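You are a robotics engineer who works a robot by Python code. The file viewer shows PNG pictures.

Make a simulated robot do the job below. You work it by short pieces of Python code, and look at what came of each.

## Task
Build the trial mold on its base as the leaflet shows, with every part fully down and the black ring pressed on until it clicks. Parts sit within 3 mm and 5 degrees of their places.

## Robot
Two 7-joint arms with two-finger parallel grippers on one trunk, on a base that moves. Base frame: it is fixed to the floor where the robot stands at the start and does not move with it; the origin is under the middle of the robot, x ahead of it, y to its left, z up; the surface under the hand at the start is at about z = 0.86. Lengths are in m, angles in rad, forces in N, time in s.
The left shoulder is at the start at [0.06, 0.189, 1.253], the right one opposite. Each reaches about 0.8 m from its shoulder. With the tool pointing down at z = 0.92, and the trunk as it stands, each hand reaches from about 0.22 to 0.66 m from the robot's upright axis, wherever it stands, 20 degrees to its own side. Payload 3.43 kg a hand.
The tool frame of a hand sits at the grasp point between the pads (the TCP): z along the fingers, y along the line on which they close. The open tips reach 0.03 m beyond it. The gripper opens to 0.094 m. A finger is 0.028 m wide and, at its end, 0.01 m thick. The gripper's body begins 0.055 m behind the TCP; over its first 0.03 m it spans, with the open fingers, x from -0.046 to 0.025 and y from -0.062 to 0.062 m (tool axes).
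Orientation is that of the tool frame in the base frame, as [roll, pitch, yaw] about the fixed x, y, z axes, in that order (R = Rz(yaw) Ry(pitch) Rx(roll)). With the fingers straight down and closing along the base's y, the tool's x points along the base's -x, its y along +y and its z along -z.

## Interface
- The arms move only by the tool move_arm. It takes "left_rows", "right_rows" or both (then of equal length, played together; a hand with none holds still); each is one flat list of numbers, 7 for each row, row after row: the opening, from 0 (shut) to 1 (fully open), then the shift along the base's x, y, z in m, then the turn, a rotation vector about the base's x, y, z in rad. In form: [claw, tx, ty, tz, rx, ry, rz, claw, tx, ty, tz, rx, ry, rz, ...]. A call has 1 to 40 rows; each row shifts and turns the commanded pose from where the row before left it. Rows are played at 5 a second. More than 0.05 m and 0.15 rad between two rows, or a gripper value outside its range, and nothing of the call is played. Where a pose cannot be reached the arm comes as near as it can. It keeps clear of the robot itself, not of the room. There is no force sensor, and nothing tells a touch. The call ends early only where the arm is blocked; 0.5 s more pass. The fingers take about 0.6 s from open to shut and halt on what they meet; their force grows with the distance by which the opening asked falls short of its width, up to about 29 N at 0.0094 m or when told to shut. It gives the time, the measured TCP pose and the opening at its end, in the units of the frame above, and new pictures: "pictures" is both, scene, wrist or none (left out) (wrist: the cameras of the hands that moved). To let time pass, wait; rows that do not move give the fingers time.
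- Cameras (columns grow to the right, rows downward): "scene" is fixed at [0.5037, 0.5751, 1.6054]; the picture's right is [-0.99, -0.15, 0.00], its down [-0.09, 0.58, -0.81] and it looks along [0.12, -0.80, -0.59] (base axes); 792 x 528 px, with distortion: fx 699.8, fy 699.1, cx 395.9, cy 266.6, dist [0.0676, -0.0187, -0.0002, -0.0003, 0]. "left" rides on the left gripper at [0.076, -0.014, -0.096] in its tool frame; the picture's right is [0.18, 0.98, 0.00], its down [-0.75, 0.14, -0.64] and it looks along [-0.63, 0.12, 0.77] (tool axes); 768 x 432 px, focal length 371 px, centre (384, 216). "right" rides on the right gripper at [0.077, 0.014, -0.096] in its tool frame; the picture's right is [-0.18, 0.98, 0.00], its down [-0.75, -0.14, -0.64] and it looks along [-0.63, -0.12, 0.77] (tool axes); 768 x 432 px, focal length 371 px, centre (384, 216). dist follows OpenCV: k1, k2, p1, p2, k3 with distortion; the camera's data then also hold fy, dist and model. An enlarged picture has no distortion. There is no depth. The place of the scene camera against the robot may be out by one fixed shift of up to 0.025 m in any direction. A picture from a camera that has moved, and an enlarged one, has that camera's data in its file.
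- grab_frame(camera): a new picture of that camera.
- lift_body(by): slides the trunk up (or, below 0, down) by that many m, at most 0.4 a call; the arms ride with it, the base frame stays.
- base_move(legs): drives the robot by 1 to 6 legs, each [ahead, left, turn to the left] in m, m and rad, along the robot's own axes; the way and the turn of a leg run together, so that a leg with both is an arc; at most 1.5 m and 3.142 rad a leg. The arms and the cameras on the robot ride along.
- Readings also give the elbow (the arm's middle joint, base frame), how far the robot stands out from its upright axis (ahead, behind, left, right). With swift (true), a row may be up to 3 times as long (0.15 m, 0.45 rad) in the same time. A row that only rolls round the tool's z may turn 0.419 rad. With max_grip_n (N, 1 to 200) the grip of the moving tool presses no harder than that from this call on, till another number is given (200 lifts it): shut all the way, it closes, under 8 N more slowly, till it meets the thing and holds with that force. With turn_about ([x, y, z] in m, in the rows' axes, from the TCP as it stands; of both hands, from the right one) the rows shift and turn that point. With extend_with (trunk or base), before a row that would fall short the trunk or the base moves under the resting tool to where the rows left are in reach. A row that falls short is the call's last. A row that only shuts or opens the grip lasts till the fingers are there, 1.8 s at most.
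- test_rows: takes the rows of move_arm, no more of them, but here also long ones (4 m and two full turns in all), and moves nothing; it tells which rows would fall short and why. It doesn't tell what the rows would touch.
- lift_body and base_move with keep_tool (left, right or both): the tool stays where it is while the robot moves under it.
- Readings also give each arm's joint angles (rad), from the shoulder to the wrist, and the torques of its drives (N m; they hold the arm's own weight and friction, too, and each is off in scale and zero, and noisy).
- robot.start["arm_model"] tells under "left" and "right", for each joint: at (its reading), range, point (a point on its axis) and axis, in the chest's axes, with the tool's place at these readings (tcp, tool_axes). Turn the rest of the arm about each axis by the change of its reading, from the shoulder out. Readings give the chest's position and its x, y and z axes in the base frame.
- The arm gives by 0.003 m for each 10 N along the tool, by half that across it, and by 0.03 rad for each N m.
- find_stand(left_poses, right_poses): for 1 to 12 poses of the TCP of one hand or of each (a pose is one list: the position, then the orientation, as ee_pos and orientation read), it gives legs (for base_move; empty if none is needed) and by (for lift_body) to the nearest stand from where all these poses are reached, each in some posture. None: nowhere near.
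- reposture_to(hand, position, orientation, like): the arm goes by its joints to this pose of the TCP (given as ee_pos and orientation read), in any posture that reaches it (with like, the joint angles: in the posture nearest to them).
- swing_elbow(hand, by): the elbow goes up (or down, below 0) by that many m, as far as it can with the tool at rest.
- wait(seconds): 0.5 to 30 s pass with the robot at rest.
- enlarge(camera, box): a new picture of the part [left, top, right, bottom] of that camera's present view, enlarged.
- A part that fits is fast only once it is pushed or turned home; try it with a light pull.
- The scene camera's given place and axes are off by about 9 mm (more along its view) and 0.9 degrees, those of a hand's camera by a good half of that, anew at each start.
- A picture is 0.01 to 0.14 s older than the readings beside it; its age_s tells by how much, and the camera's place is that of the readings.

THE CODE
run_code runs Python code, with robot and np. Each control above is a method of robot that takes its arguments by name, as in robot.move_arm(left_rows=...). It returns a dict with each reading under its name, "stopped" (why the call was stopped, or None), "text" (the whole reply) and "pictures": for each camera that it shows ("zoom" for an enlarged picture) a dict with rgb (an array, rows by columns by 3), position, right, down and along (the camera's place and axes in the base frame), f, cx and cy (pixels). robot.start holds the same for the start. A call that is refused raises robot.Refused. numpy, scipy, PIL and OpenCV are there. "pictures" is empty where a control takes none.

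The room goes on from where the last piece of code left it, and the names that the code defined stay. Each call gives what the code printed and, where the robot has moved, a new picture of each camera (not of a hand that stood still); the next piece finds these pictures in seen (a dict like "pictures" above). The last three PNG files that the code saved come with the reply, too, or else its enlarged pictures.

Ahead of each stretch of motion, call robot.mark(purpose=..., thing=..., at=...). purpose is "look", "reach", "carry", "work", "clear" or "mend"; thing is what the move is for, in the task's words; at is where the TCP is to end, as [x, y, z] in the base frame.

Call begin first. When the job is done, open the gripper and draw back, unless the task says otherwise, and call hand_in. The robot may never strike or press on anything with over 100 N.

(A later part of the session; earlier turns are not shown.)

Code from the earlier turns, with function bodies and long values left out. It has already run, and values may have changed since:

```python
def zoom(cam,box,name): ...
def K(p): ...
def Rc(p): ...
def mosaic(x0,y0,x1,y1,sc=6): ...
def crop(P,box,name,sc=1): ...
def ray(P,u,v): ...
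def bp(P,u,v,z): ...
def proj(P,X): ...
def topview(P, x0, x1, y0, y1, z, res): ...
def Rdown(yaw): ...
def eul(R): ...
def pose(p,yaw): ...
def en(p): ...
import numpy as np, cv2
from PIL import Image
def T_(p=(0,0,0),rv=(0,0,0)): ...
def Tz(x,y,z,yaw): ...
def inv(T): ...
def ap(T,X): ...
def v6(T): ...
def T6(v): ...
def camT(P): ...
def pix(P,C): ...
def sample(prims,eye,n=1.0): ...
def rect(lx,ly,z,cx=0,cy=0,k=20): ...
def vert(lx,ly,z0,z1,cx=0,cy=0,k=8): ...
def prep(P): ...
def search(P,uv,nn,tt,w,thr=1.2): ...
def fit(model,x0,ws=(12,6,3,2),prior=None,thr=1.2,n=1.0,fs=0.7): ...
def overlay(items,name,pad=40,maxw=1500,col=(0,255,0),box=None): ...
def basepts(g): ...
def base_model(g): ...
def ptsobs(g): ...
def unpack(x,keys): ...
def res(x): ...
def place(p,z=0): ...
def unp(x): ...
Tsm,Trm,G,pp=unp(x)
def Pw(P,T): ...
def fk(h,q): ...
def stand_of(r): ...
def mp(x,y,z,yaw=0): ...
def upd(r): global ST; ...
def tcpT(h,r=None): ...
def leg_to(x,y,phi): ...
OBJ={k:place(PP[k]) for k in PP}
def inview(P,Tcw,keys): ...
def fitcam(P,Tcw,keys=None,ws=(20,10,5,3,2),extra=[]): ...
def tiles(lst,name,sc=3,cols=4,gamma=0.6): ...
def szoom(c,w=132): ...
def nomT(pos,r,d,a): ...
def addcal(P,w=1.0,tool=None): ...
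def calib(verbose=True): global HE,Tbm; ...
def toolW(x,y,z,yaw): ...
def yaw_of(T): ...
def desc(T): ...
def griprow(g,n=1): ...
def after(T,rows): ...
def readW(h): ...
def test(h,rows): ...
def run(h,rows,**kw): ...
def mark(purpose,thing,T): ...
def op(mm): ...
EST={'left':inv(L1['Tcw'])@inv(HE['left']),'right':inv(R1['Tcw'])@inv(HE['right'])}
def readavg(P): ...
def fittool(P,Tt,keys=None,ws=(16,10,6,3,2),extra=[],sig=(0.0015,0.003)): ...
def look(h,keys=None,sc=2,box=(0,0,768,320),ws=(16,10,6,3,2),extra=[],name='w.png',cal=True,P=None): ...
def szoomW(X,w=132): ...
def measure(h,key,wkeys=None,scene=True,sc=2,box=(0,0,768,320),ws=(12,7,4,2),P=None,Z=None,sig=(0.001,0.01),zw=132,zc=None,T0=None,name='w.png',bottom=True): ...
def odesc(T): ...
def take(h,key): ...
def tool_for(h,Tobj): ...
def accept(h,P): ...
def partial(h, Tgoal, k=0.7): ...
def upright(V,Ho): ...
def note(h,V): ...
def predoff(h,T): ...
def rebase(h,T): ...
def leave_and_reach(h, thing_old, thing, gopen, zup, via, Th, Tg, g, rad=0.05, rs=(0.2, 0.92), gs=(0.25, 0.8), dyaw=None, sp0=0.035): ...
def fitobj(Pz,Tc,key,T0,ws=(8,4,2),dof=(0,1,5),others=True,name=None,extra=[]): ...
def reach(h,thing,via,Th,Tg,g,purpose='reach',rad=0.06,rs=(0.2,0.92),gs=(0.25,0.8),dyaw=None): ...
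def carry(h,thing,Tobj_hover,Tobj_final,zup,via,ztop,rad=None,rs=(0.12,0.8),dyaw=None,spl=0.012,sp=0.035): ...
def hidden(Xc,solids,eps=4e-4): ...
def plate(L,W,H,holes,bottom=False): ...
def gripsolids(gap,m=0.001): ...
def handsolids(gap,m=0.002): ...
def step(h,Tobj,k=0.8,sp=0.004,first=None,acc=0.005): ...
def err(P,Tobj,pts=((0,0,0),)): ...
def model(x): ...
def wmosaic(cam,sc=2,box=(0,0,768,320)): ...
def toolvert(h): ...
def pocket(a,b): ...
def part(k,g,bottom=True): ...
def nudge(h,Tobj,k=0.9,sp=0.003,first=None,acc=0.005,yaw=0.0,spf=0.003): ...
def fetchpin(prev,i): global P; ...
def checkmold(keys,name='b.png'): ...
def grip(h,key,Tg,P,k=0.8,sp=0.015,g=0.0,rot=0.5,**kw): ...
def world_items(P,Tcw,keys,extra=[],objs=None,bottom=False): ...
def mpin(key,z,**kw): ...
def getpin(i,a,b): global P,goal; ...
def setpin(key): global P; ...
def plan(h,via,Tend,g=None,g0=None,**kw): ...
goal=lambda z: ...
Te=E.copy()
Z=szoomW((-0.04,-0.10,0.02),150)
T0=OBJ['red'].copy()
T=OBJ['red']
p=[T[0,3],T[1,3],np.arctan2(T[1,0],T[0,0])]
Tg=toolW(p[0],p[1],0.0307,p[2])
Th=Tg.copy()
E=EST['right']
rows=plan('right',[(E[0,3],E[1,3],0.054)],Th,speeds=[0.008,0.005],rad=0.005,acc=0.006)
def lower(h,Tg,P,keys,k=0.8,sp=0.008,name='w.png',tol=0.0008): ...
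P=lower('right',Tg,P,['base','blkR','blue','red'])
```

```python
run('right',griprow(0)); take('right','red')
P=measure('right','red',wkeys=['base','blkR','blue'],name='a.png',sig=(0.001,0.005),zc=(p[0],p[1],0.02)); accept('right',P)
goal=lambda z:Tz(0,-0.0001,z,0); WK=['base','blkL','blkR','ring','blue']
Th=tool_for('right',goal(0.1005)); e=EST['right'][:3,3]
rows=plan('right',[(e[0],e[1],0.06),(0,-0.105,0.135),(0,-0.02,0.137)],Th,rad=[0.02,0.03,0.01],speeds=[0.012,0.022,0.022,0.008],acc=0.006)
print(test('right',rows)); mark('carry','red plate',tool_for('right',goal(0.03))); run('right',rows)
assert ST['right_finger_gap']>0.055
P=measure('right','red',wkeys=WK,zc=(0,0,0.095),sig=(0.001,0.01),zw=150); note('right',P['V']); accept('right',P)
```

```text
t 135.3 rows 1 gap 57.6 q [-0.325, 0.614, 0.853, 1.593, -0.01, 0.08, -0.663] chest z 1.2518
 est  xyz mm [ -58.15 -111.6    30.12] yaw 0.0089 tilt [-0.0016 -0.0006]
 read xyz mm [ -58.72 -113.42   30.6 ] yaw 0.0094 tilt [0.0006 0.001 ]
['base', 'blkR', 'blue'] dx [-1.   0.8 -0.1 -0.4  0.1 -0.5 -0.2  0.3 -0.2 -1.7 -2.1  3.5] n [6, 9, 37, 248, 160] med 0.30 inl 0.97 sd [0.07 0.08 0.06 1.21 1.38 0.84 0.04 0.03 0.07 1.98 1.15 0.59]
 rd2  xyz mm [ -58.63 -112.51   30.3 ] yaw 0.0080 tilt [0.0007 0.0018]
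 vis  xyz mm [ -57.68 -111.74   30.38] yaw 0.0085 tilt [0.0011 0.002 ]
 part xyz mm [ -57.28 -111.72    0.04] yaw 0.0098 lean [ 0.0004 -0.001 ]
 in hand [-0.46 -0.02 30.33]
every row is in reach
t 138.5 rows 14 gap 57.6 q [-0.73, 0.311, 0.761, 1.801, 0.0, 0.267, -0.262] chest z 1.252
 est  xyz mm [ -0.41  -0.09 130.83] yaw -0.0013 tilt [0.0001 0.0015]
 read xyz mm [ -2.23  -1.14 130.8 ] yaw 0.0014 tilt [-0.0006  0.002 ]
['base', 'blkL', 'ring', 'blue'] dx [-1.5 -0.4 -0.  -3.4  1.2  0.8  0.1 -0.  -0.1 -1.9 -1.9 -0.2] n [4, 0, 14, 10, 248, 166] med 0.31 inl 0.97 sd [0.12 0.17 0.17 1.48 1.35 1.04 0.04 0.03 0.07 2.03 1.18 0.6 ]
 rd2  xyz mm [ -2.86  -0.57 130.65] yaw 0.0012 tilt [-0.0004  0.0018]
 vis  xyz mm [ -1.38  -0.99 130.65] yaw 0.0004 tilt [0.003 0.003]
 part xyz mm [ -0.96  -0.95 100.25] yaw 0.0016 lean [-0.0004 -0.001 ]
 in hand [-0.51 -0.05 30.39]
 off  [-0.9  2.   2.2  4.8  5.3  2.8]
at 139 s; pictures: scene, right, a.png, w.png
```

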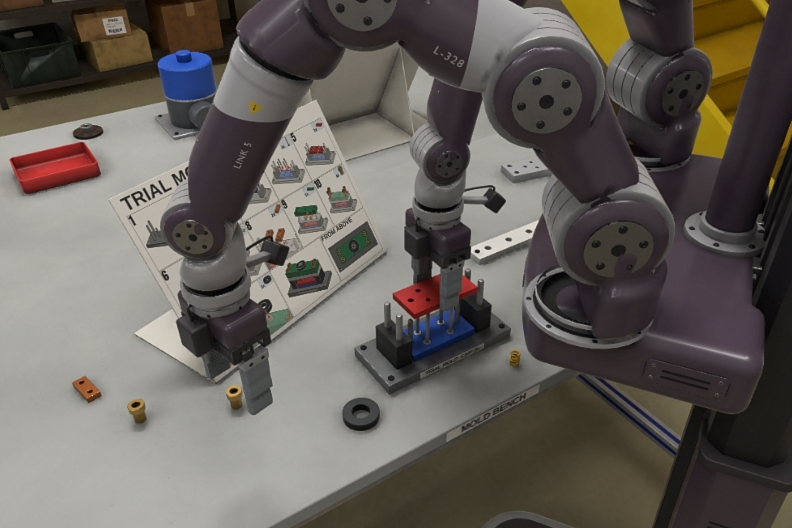

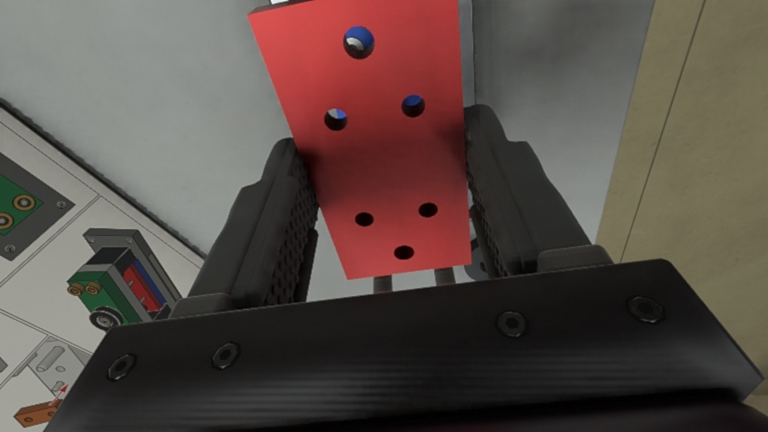

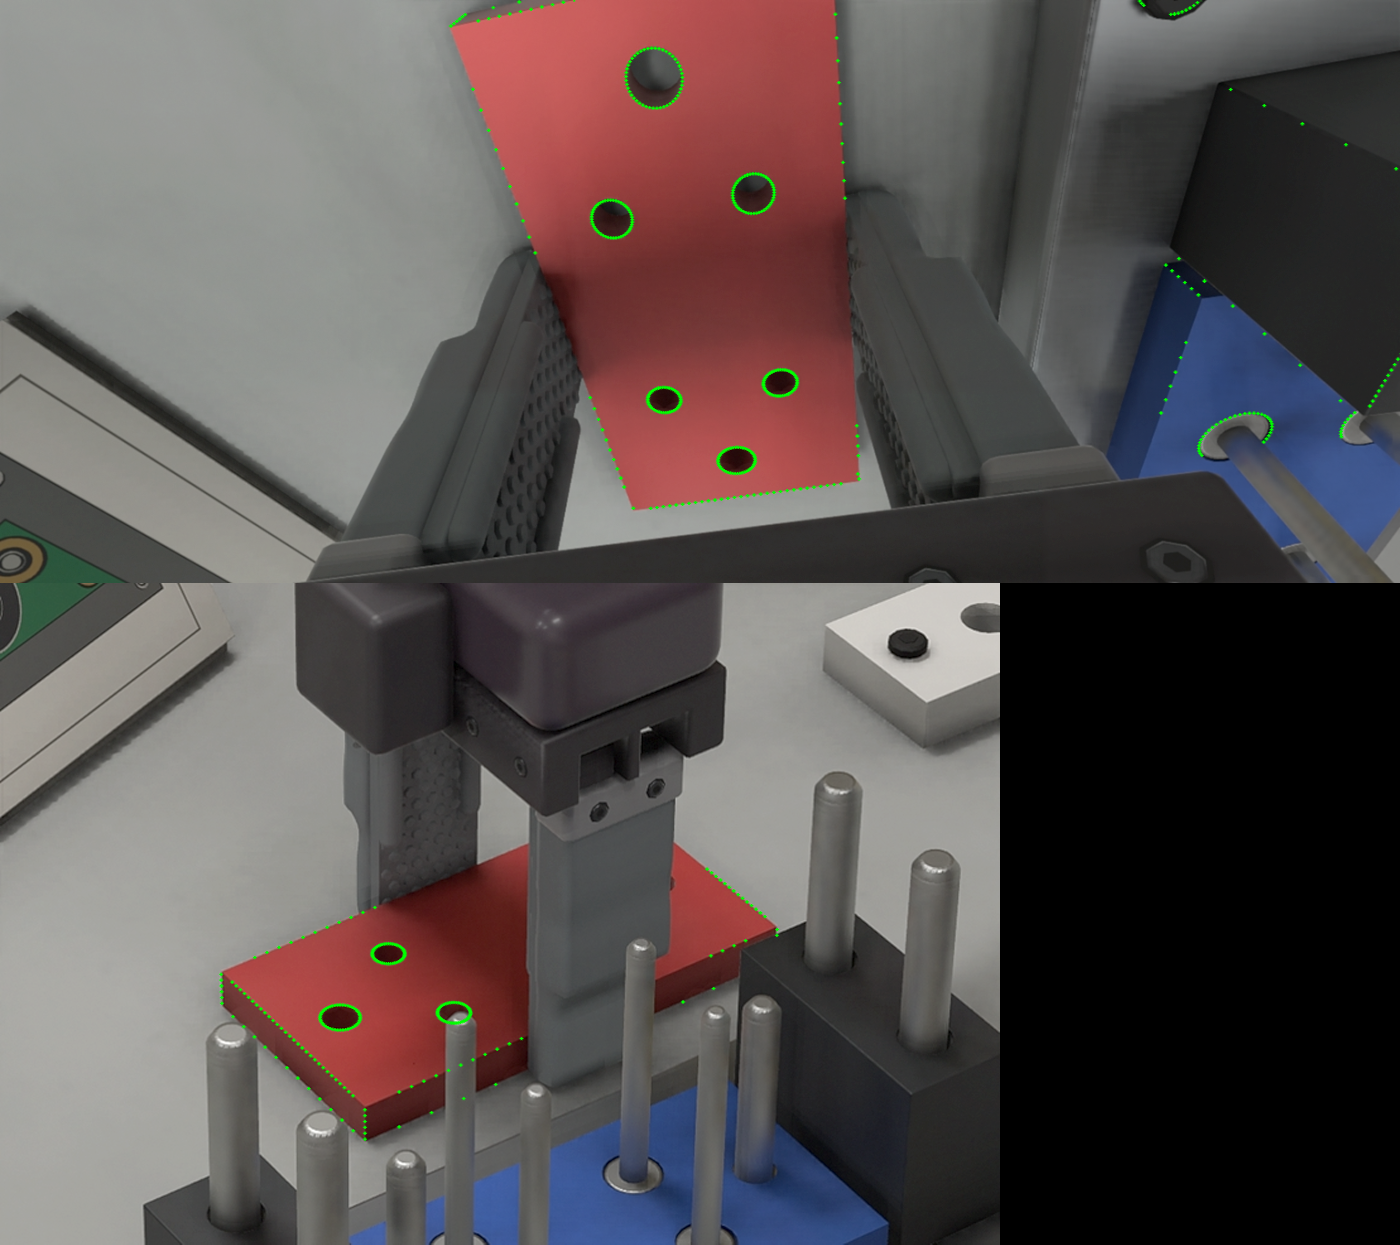

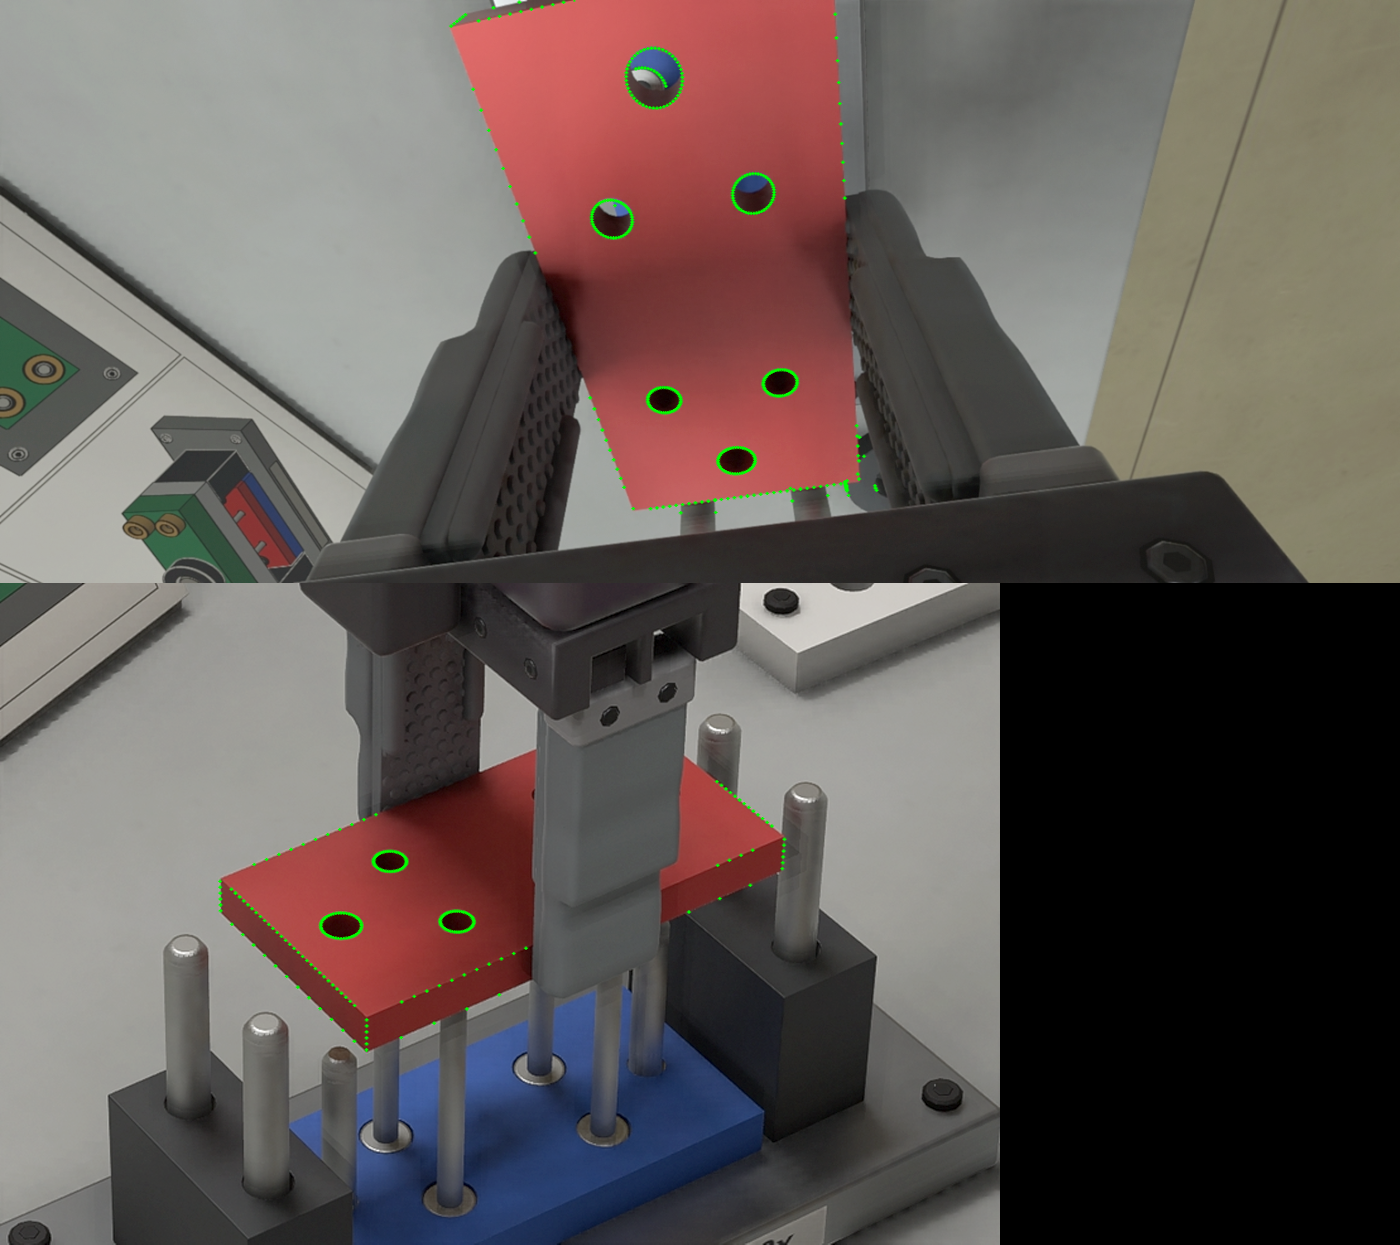

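```python
def mplate(key,z,name='w.png',zw=150):
    P=measure('right',key,wkeys=WK,zc=(0,0,z),sig=(0.0005,0.004),zw=zw,name=name); note('right',P['V']); accept('right',P); return P
nudge('right',goal(0.094),k=0.9,sp=0.003)
P=mplate('red',0.09,'a.png')
assert err(P,goal(0),[(.022,.013,0),(-.022,-.013,0)])<0.0012
nudge('right',goal(0.084),k=0.8,first=0.001,sp=0.0025,spf=0.0015)
P=mplate('red',0.085)
```

```text
t 139.4 rows 3 gap 57.6 q [-0.735, 0.332, 0.77, 1.787, 0.002, 0.251, -0.257] chest z 1.252
 est  xyz mm [ -0.51  -0.23 124.39] yaw 0.0004 tilt [0.003 0.003]
 read xyz mm [ -1.     0.85 123.7 ] yaw 0.0014 tilt [-0.0006 -0.    ]
['base', 'blkL', 'ring', 'blue'] dx [-0.7 -0.2  0.7 -2.3  1.4  1.  -0.   0.   0.   0.8  1.   0. ] n [11, 0, 18, 6, 248, 165] med 0.27 inl 0.97 sd [0.08 0.12 0.13 1.37 1.3  0.88 0.04 0.03 0.07 1.8  1.11 0.58]
 rd2  xyz mm [ -1.25   0.96 123.88] yaw 0.0009 tilt [-0.0003  0.0004]
 vis  xyz mm [ -0.59   0.8  123.19] yaw -0.0001 tilt [0.0021 0.0017]
 part xyz mm [-0.16  0.83 92.84] yaw 0.0010 lean [-0.0007 -0.0008]
 in hand [-0.49 -0.03 30.35]
 off  [-1.   3.   1.   3.8  4.   2.2]
t 140.5 rows 4 gap 57.6 q [-0.73, 0.356, 0.777, 1.77, 0.003, 0.237, -0.262] chest z 1.252
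 est  xyz mm [ -0.47   0.06 114.35] yaw -0.0001 tilt [0.0021 0.0017]
 read xyz mm [  0.02  -0.72 115.4 ] yaw 0.0014 tilt [0.0016 0.002 ]
['base', 'blkL', 'ring', 'blue'] dx [-0.7 -0.1  0.9  0.6  0.5  0.8 -0.   0.   0.   0.9  0.7  0.2] n [16, 0, 9, 6, 248, 165] med 0.28 inl 0.98 sd [0.06 0.1  0.12 1.58 1.27 0.85 0.04 0.03 0.07 1.89 1.12 0.58]
 rd2  xyz mm [ -0.71  -0.47 116.26] yaw 0.0005 tilt [0.0017 0.0014]
 vis  xyz mm [ -0.02  -0.61 115.39] yaw -0.0004 tilt [0.0011 0.0019]
 part xyz mm [ 0.39 -0.59 85.08] yaw 0.0010 lean [ 0.0002 -0.0007]
 in hand [-0.46 -0.02 30.31]
 off  [-0.5  2.4  2.1  2.9  4.1  2. ]
at 141 s; pictures: scene, right, a.png, w.png
```

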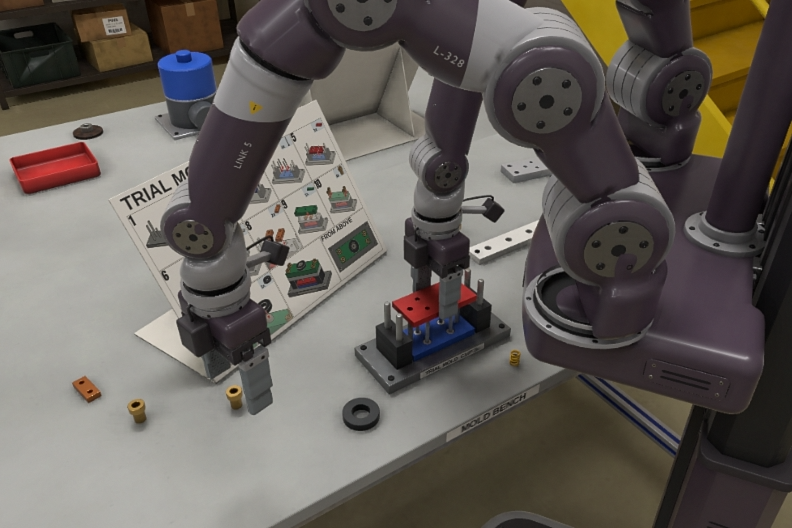

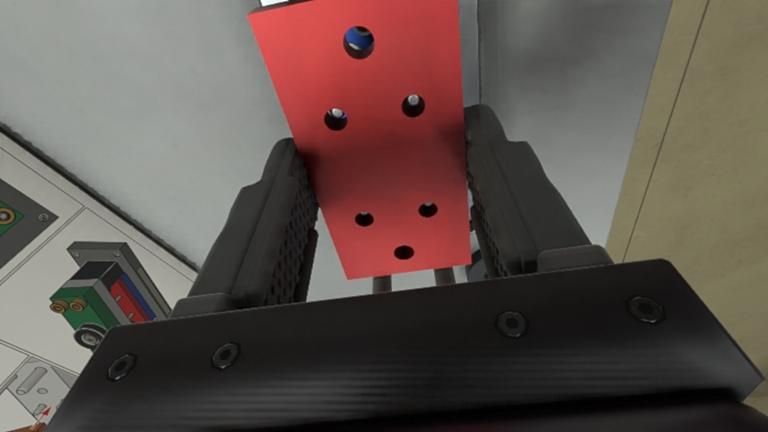

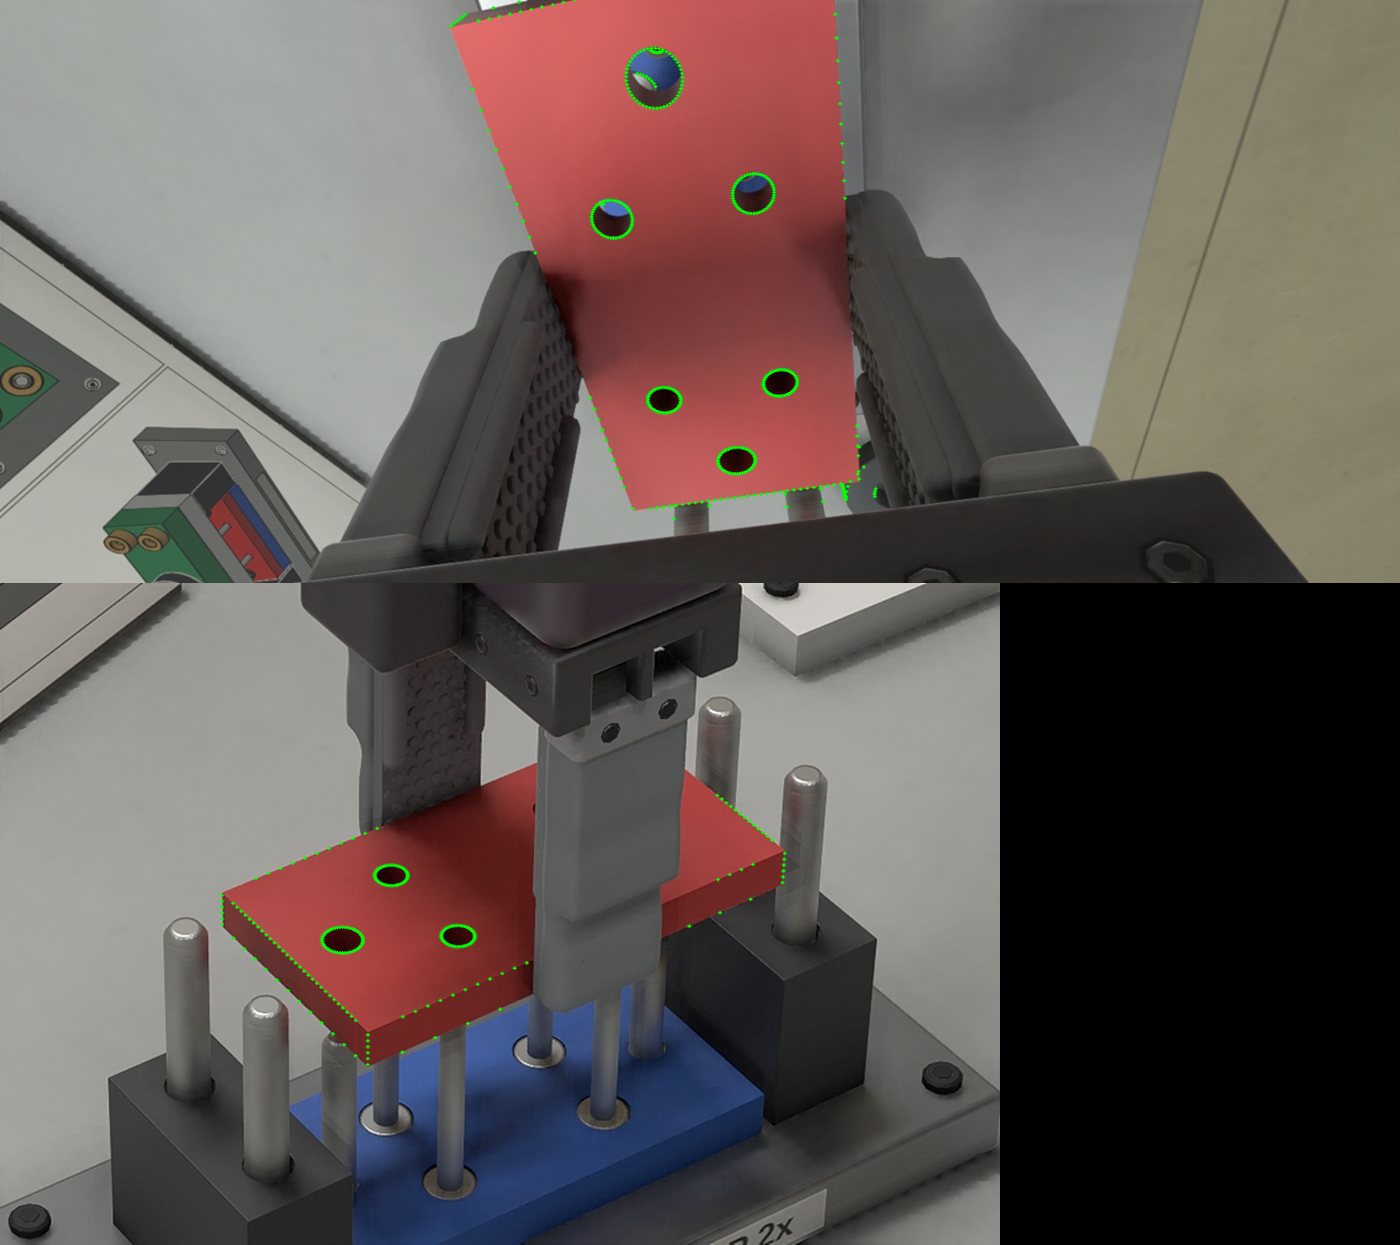

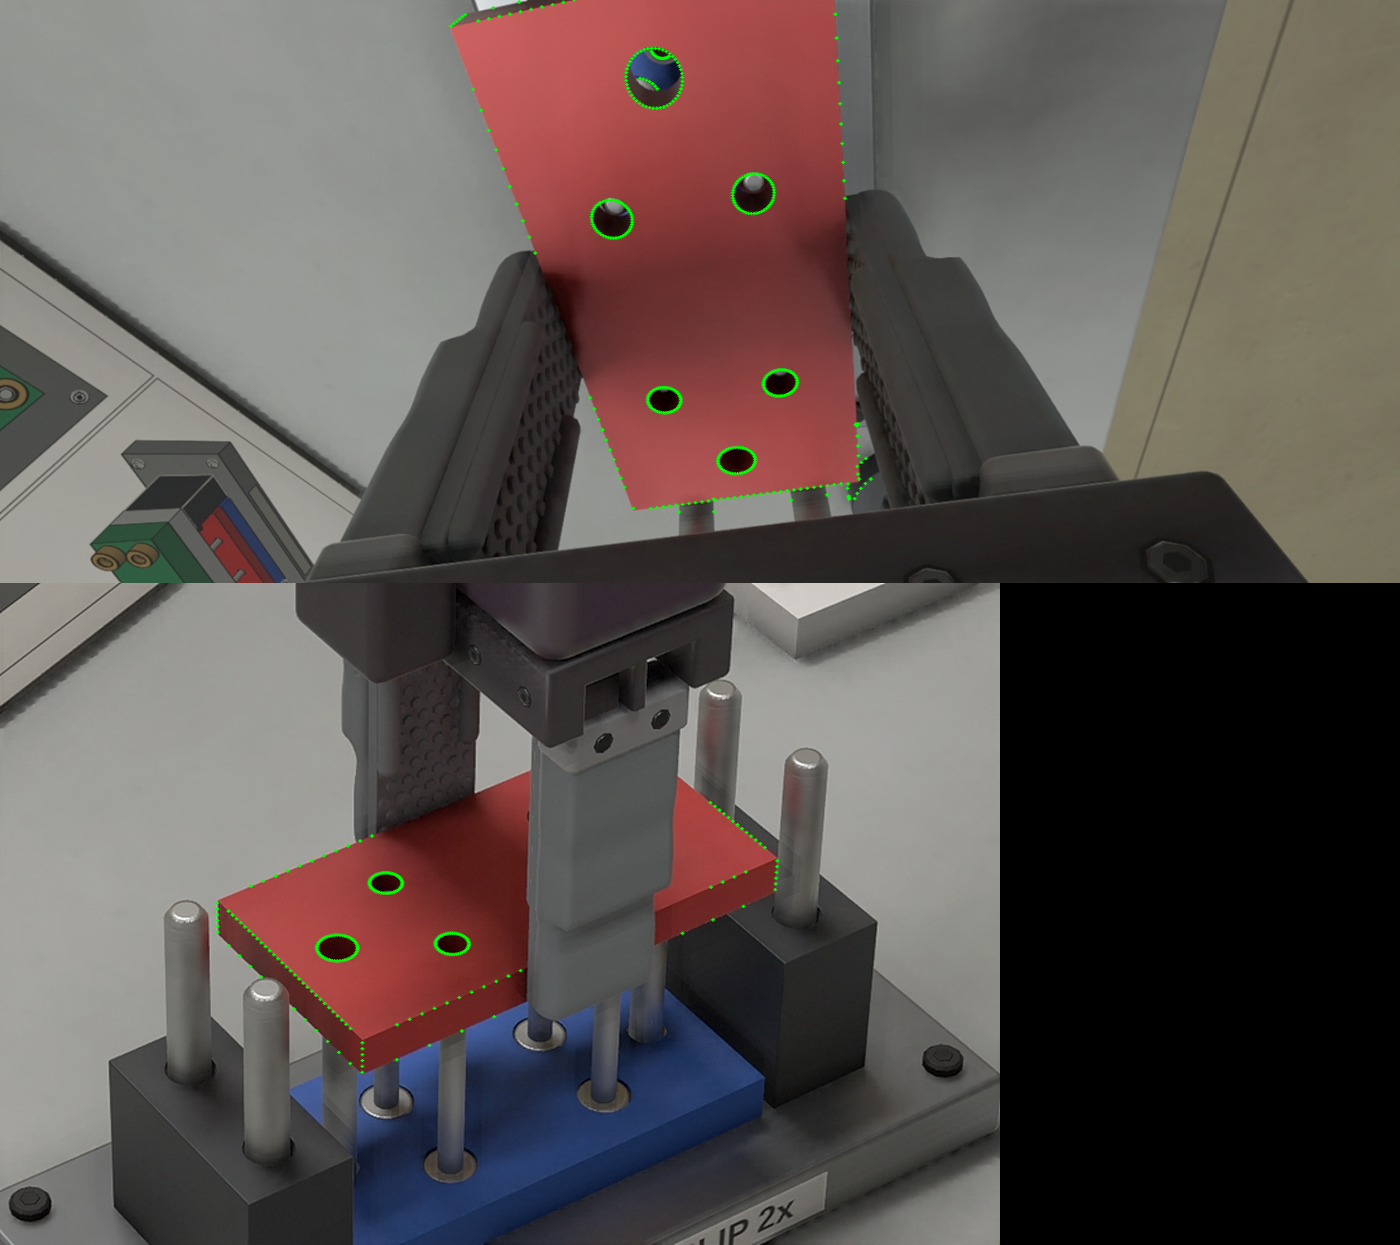

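```python
nudge('right',goal(0.068),k=0.6,first=0.003,sp=0.004)
P=mplate('red',0.07,'a.png')
T=P['V']@P['Ho']; assert T[2,3]<0.0705 and abs(P['Ho'][2,3]-0.0303)<0.0007
nudge('right',goal(0.0296),k=0.5,sp=0.009)
P=mplate('red',0.05)
```

```text
t 142.0 rows 5 gap 57.6 q [-0.73, 0.407, 0.794, 1.738, 0.009, 0.202, -0.267] chest z 1.252
 est  xyz mm [-0.25 -0.31 98.31] yaw -0.0004 tilt [0.0011 0.0019]
 read xyz mm [-0.31 -1.23 99.7 ] yaw -0.0016 tilt [ 0.0016 -0.    ]
['base', 'blkL', 'ring', 'blue'] dx [-0.9  0.3  1.1  0.1  1.8 -4.   0.   0.  -0.2 -1.3 -3.  -0.1] n [61, 25, 2, 0, 232, 152] med 0.50 inl 0.92 sd [0.05 0.07 0.11 2.13 1.37 0.77 0.05 0.03 0.08 2.21 1.28 0.59]
 rd2  xyz mm [-0.56 -0.91 99.5 ] yaw -0.0013 tilt [0.0016 0.0006]
 vis  xyz mm [ 0.31 -0.61 98.45] yaw 0.0027 tilt [0.0016 0.0024]
 part xyz mm [ 0.73 -0.57 67.93] yaw 0.0040 lean [-0.0024  0.0001]
 in hand [-0.49 -0.   30.52]
 off  [0.1 2.1 2.2 3.3 4.6 5.1]
t 143.4 rows 6 gap 57.6 q [-0.728, 0.524, 0.829, 1.658, 0.01, 0.131, -0.271] chest z 1.2521
 est  xyz mm [-0.05 -0.38 60.12] yaw 0.0027 tilt [0.0016 0.0024]
 read xyz mm [ 0.35 -0.34 60.1 ] yaw -0.0016 tilt [0.0016 0.002 ]
['base', 'blkL', 'blkR', 'ring', 'blue'] dx [-1.  -0.9  0.6 -0.7  2.5 -1.5 -0.1  0.   0.2  1.6 -1.4  0.5] n [56, 1, 2, 0, 2, 200, 104] med 0.50 inl 0.82 sd [0.05 0.04 0.12 1.6  1.4  0.95 0.06 0.03 0.09 2.26 1.39 0.74]
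 rd2  xyz mm [-0.75  0.14 60.41] yaw -0.0012 tilt [0.0016 0.0022]
 vis  xyz mm [ 0.24 -0.74 59.83] yaw 0.0003 tilt [0.0022 0.0047]
 part xyz mm [ 0.45 -0.67 29.49] yaw 0.0021 lean [-0.0015 -0.0022]
 in hand [-0.35  0.   30.34]
 off  [0.3 1.7 1.9 4.  6.9 2.7]
at 143 s; pictures: scene, right, a.png, w.png
```

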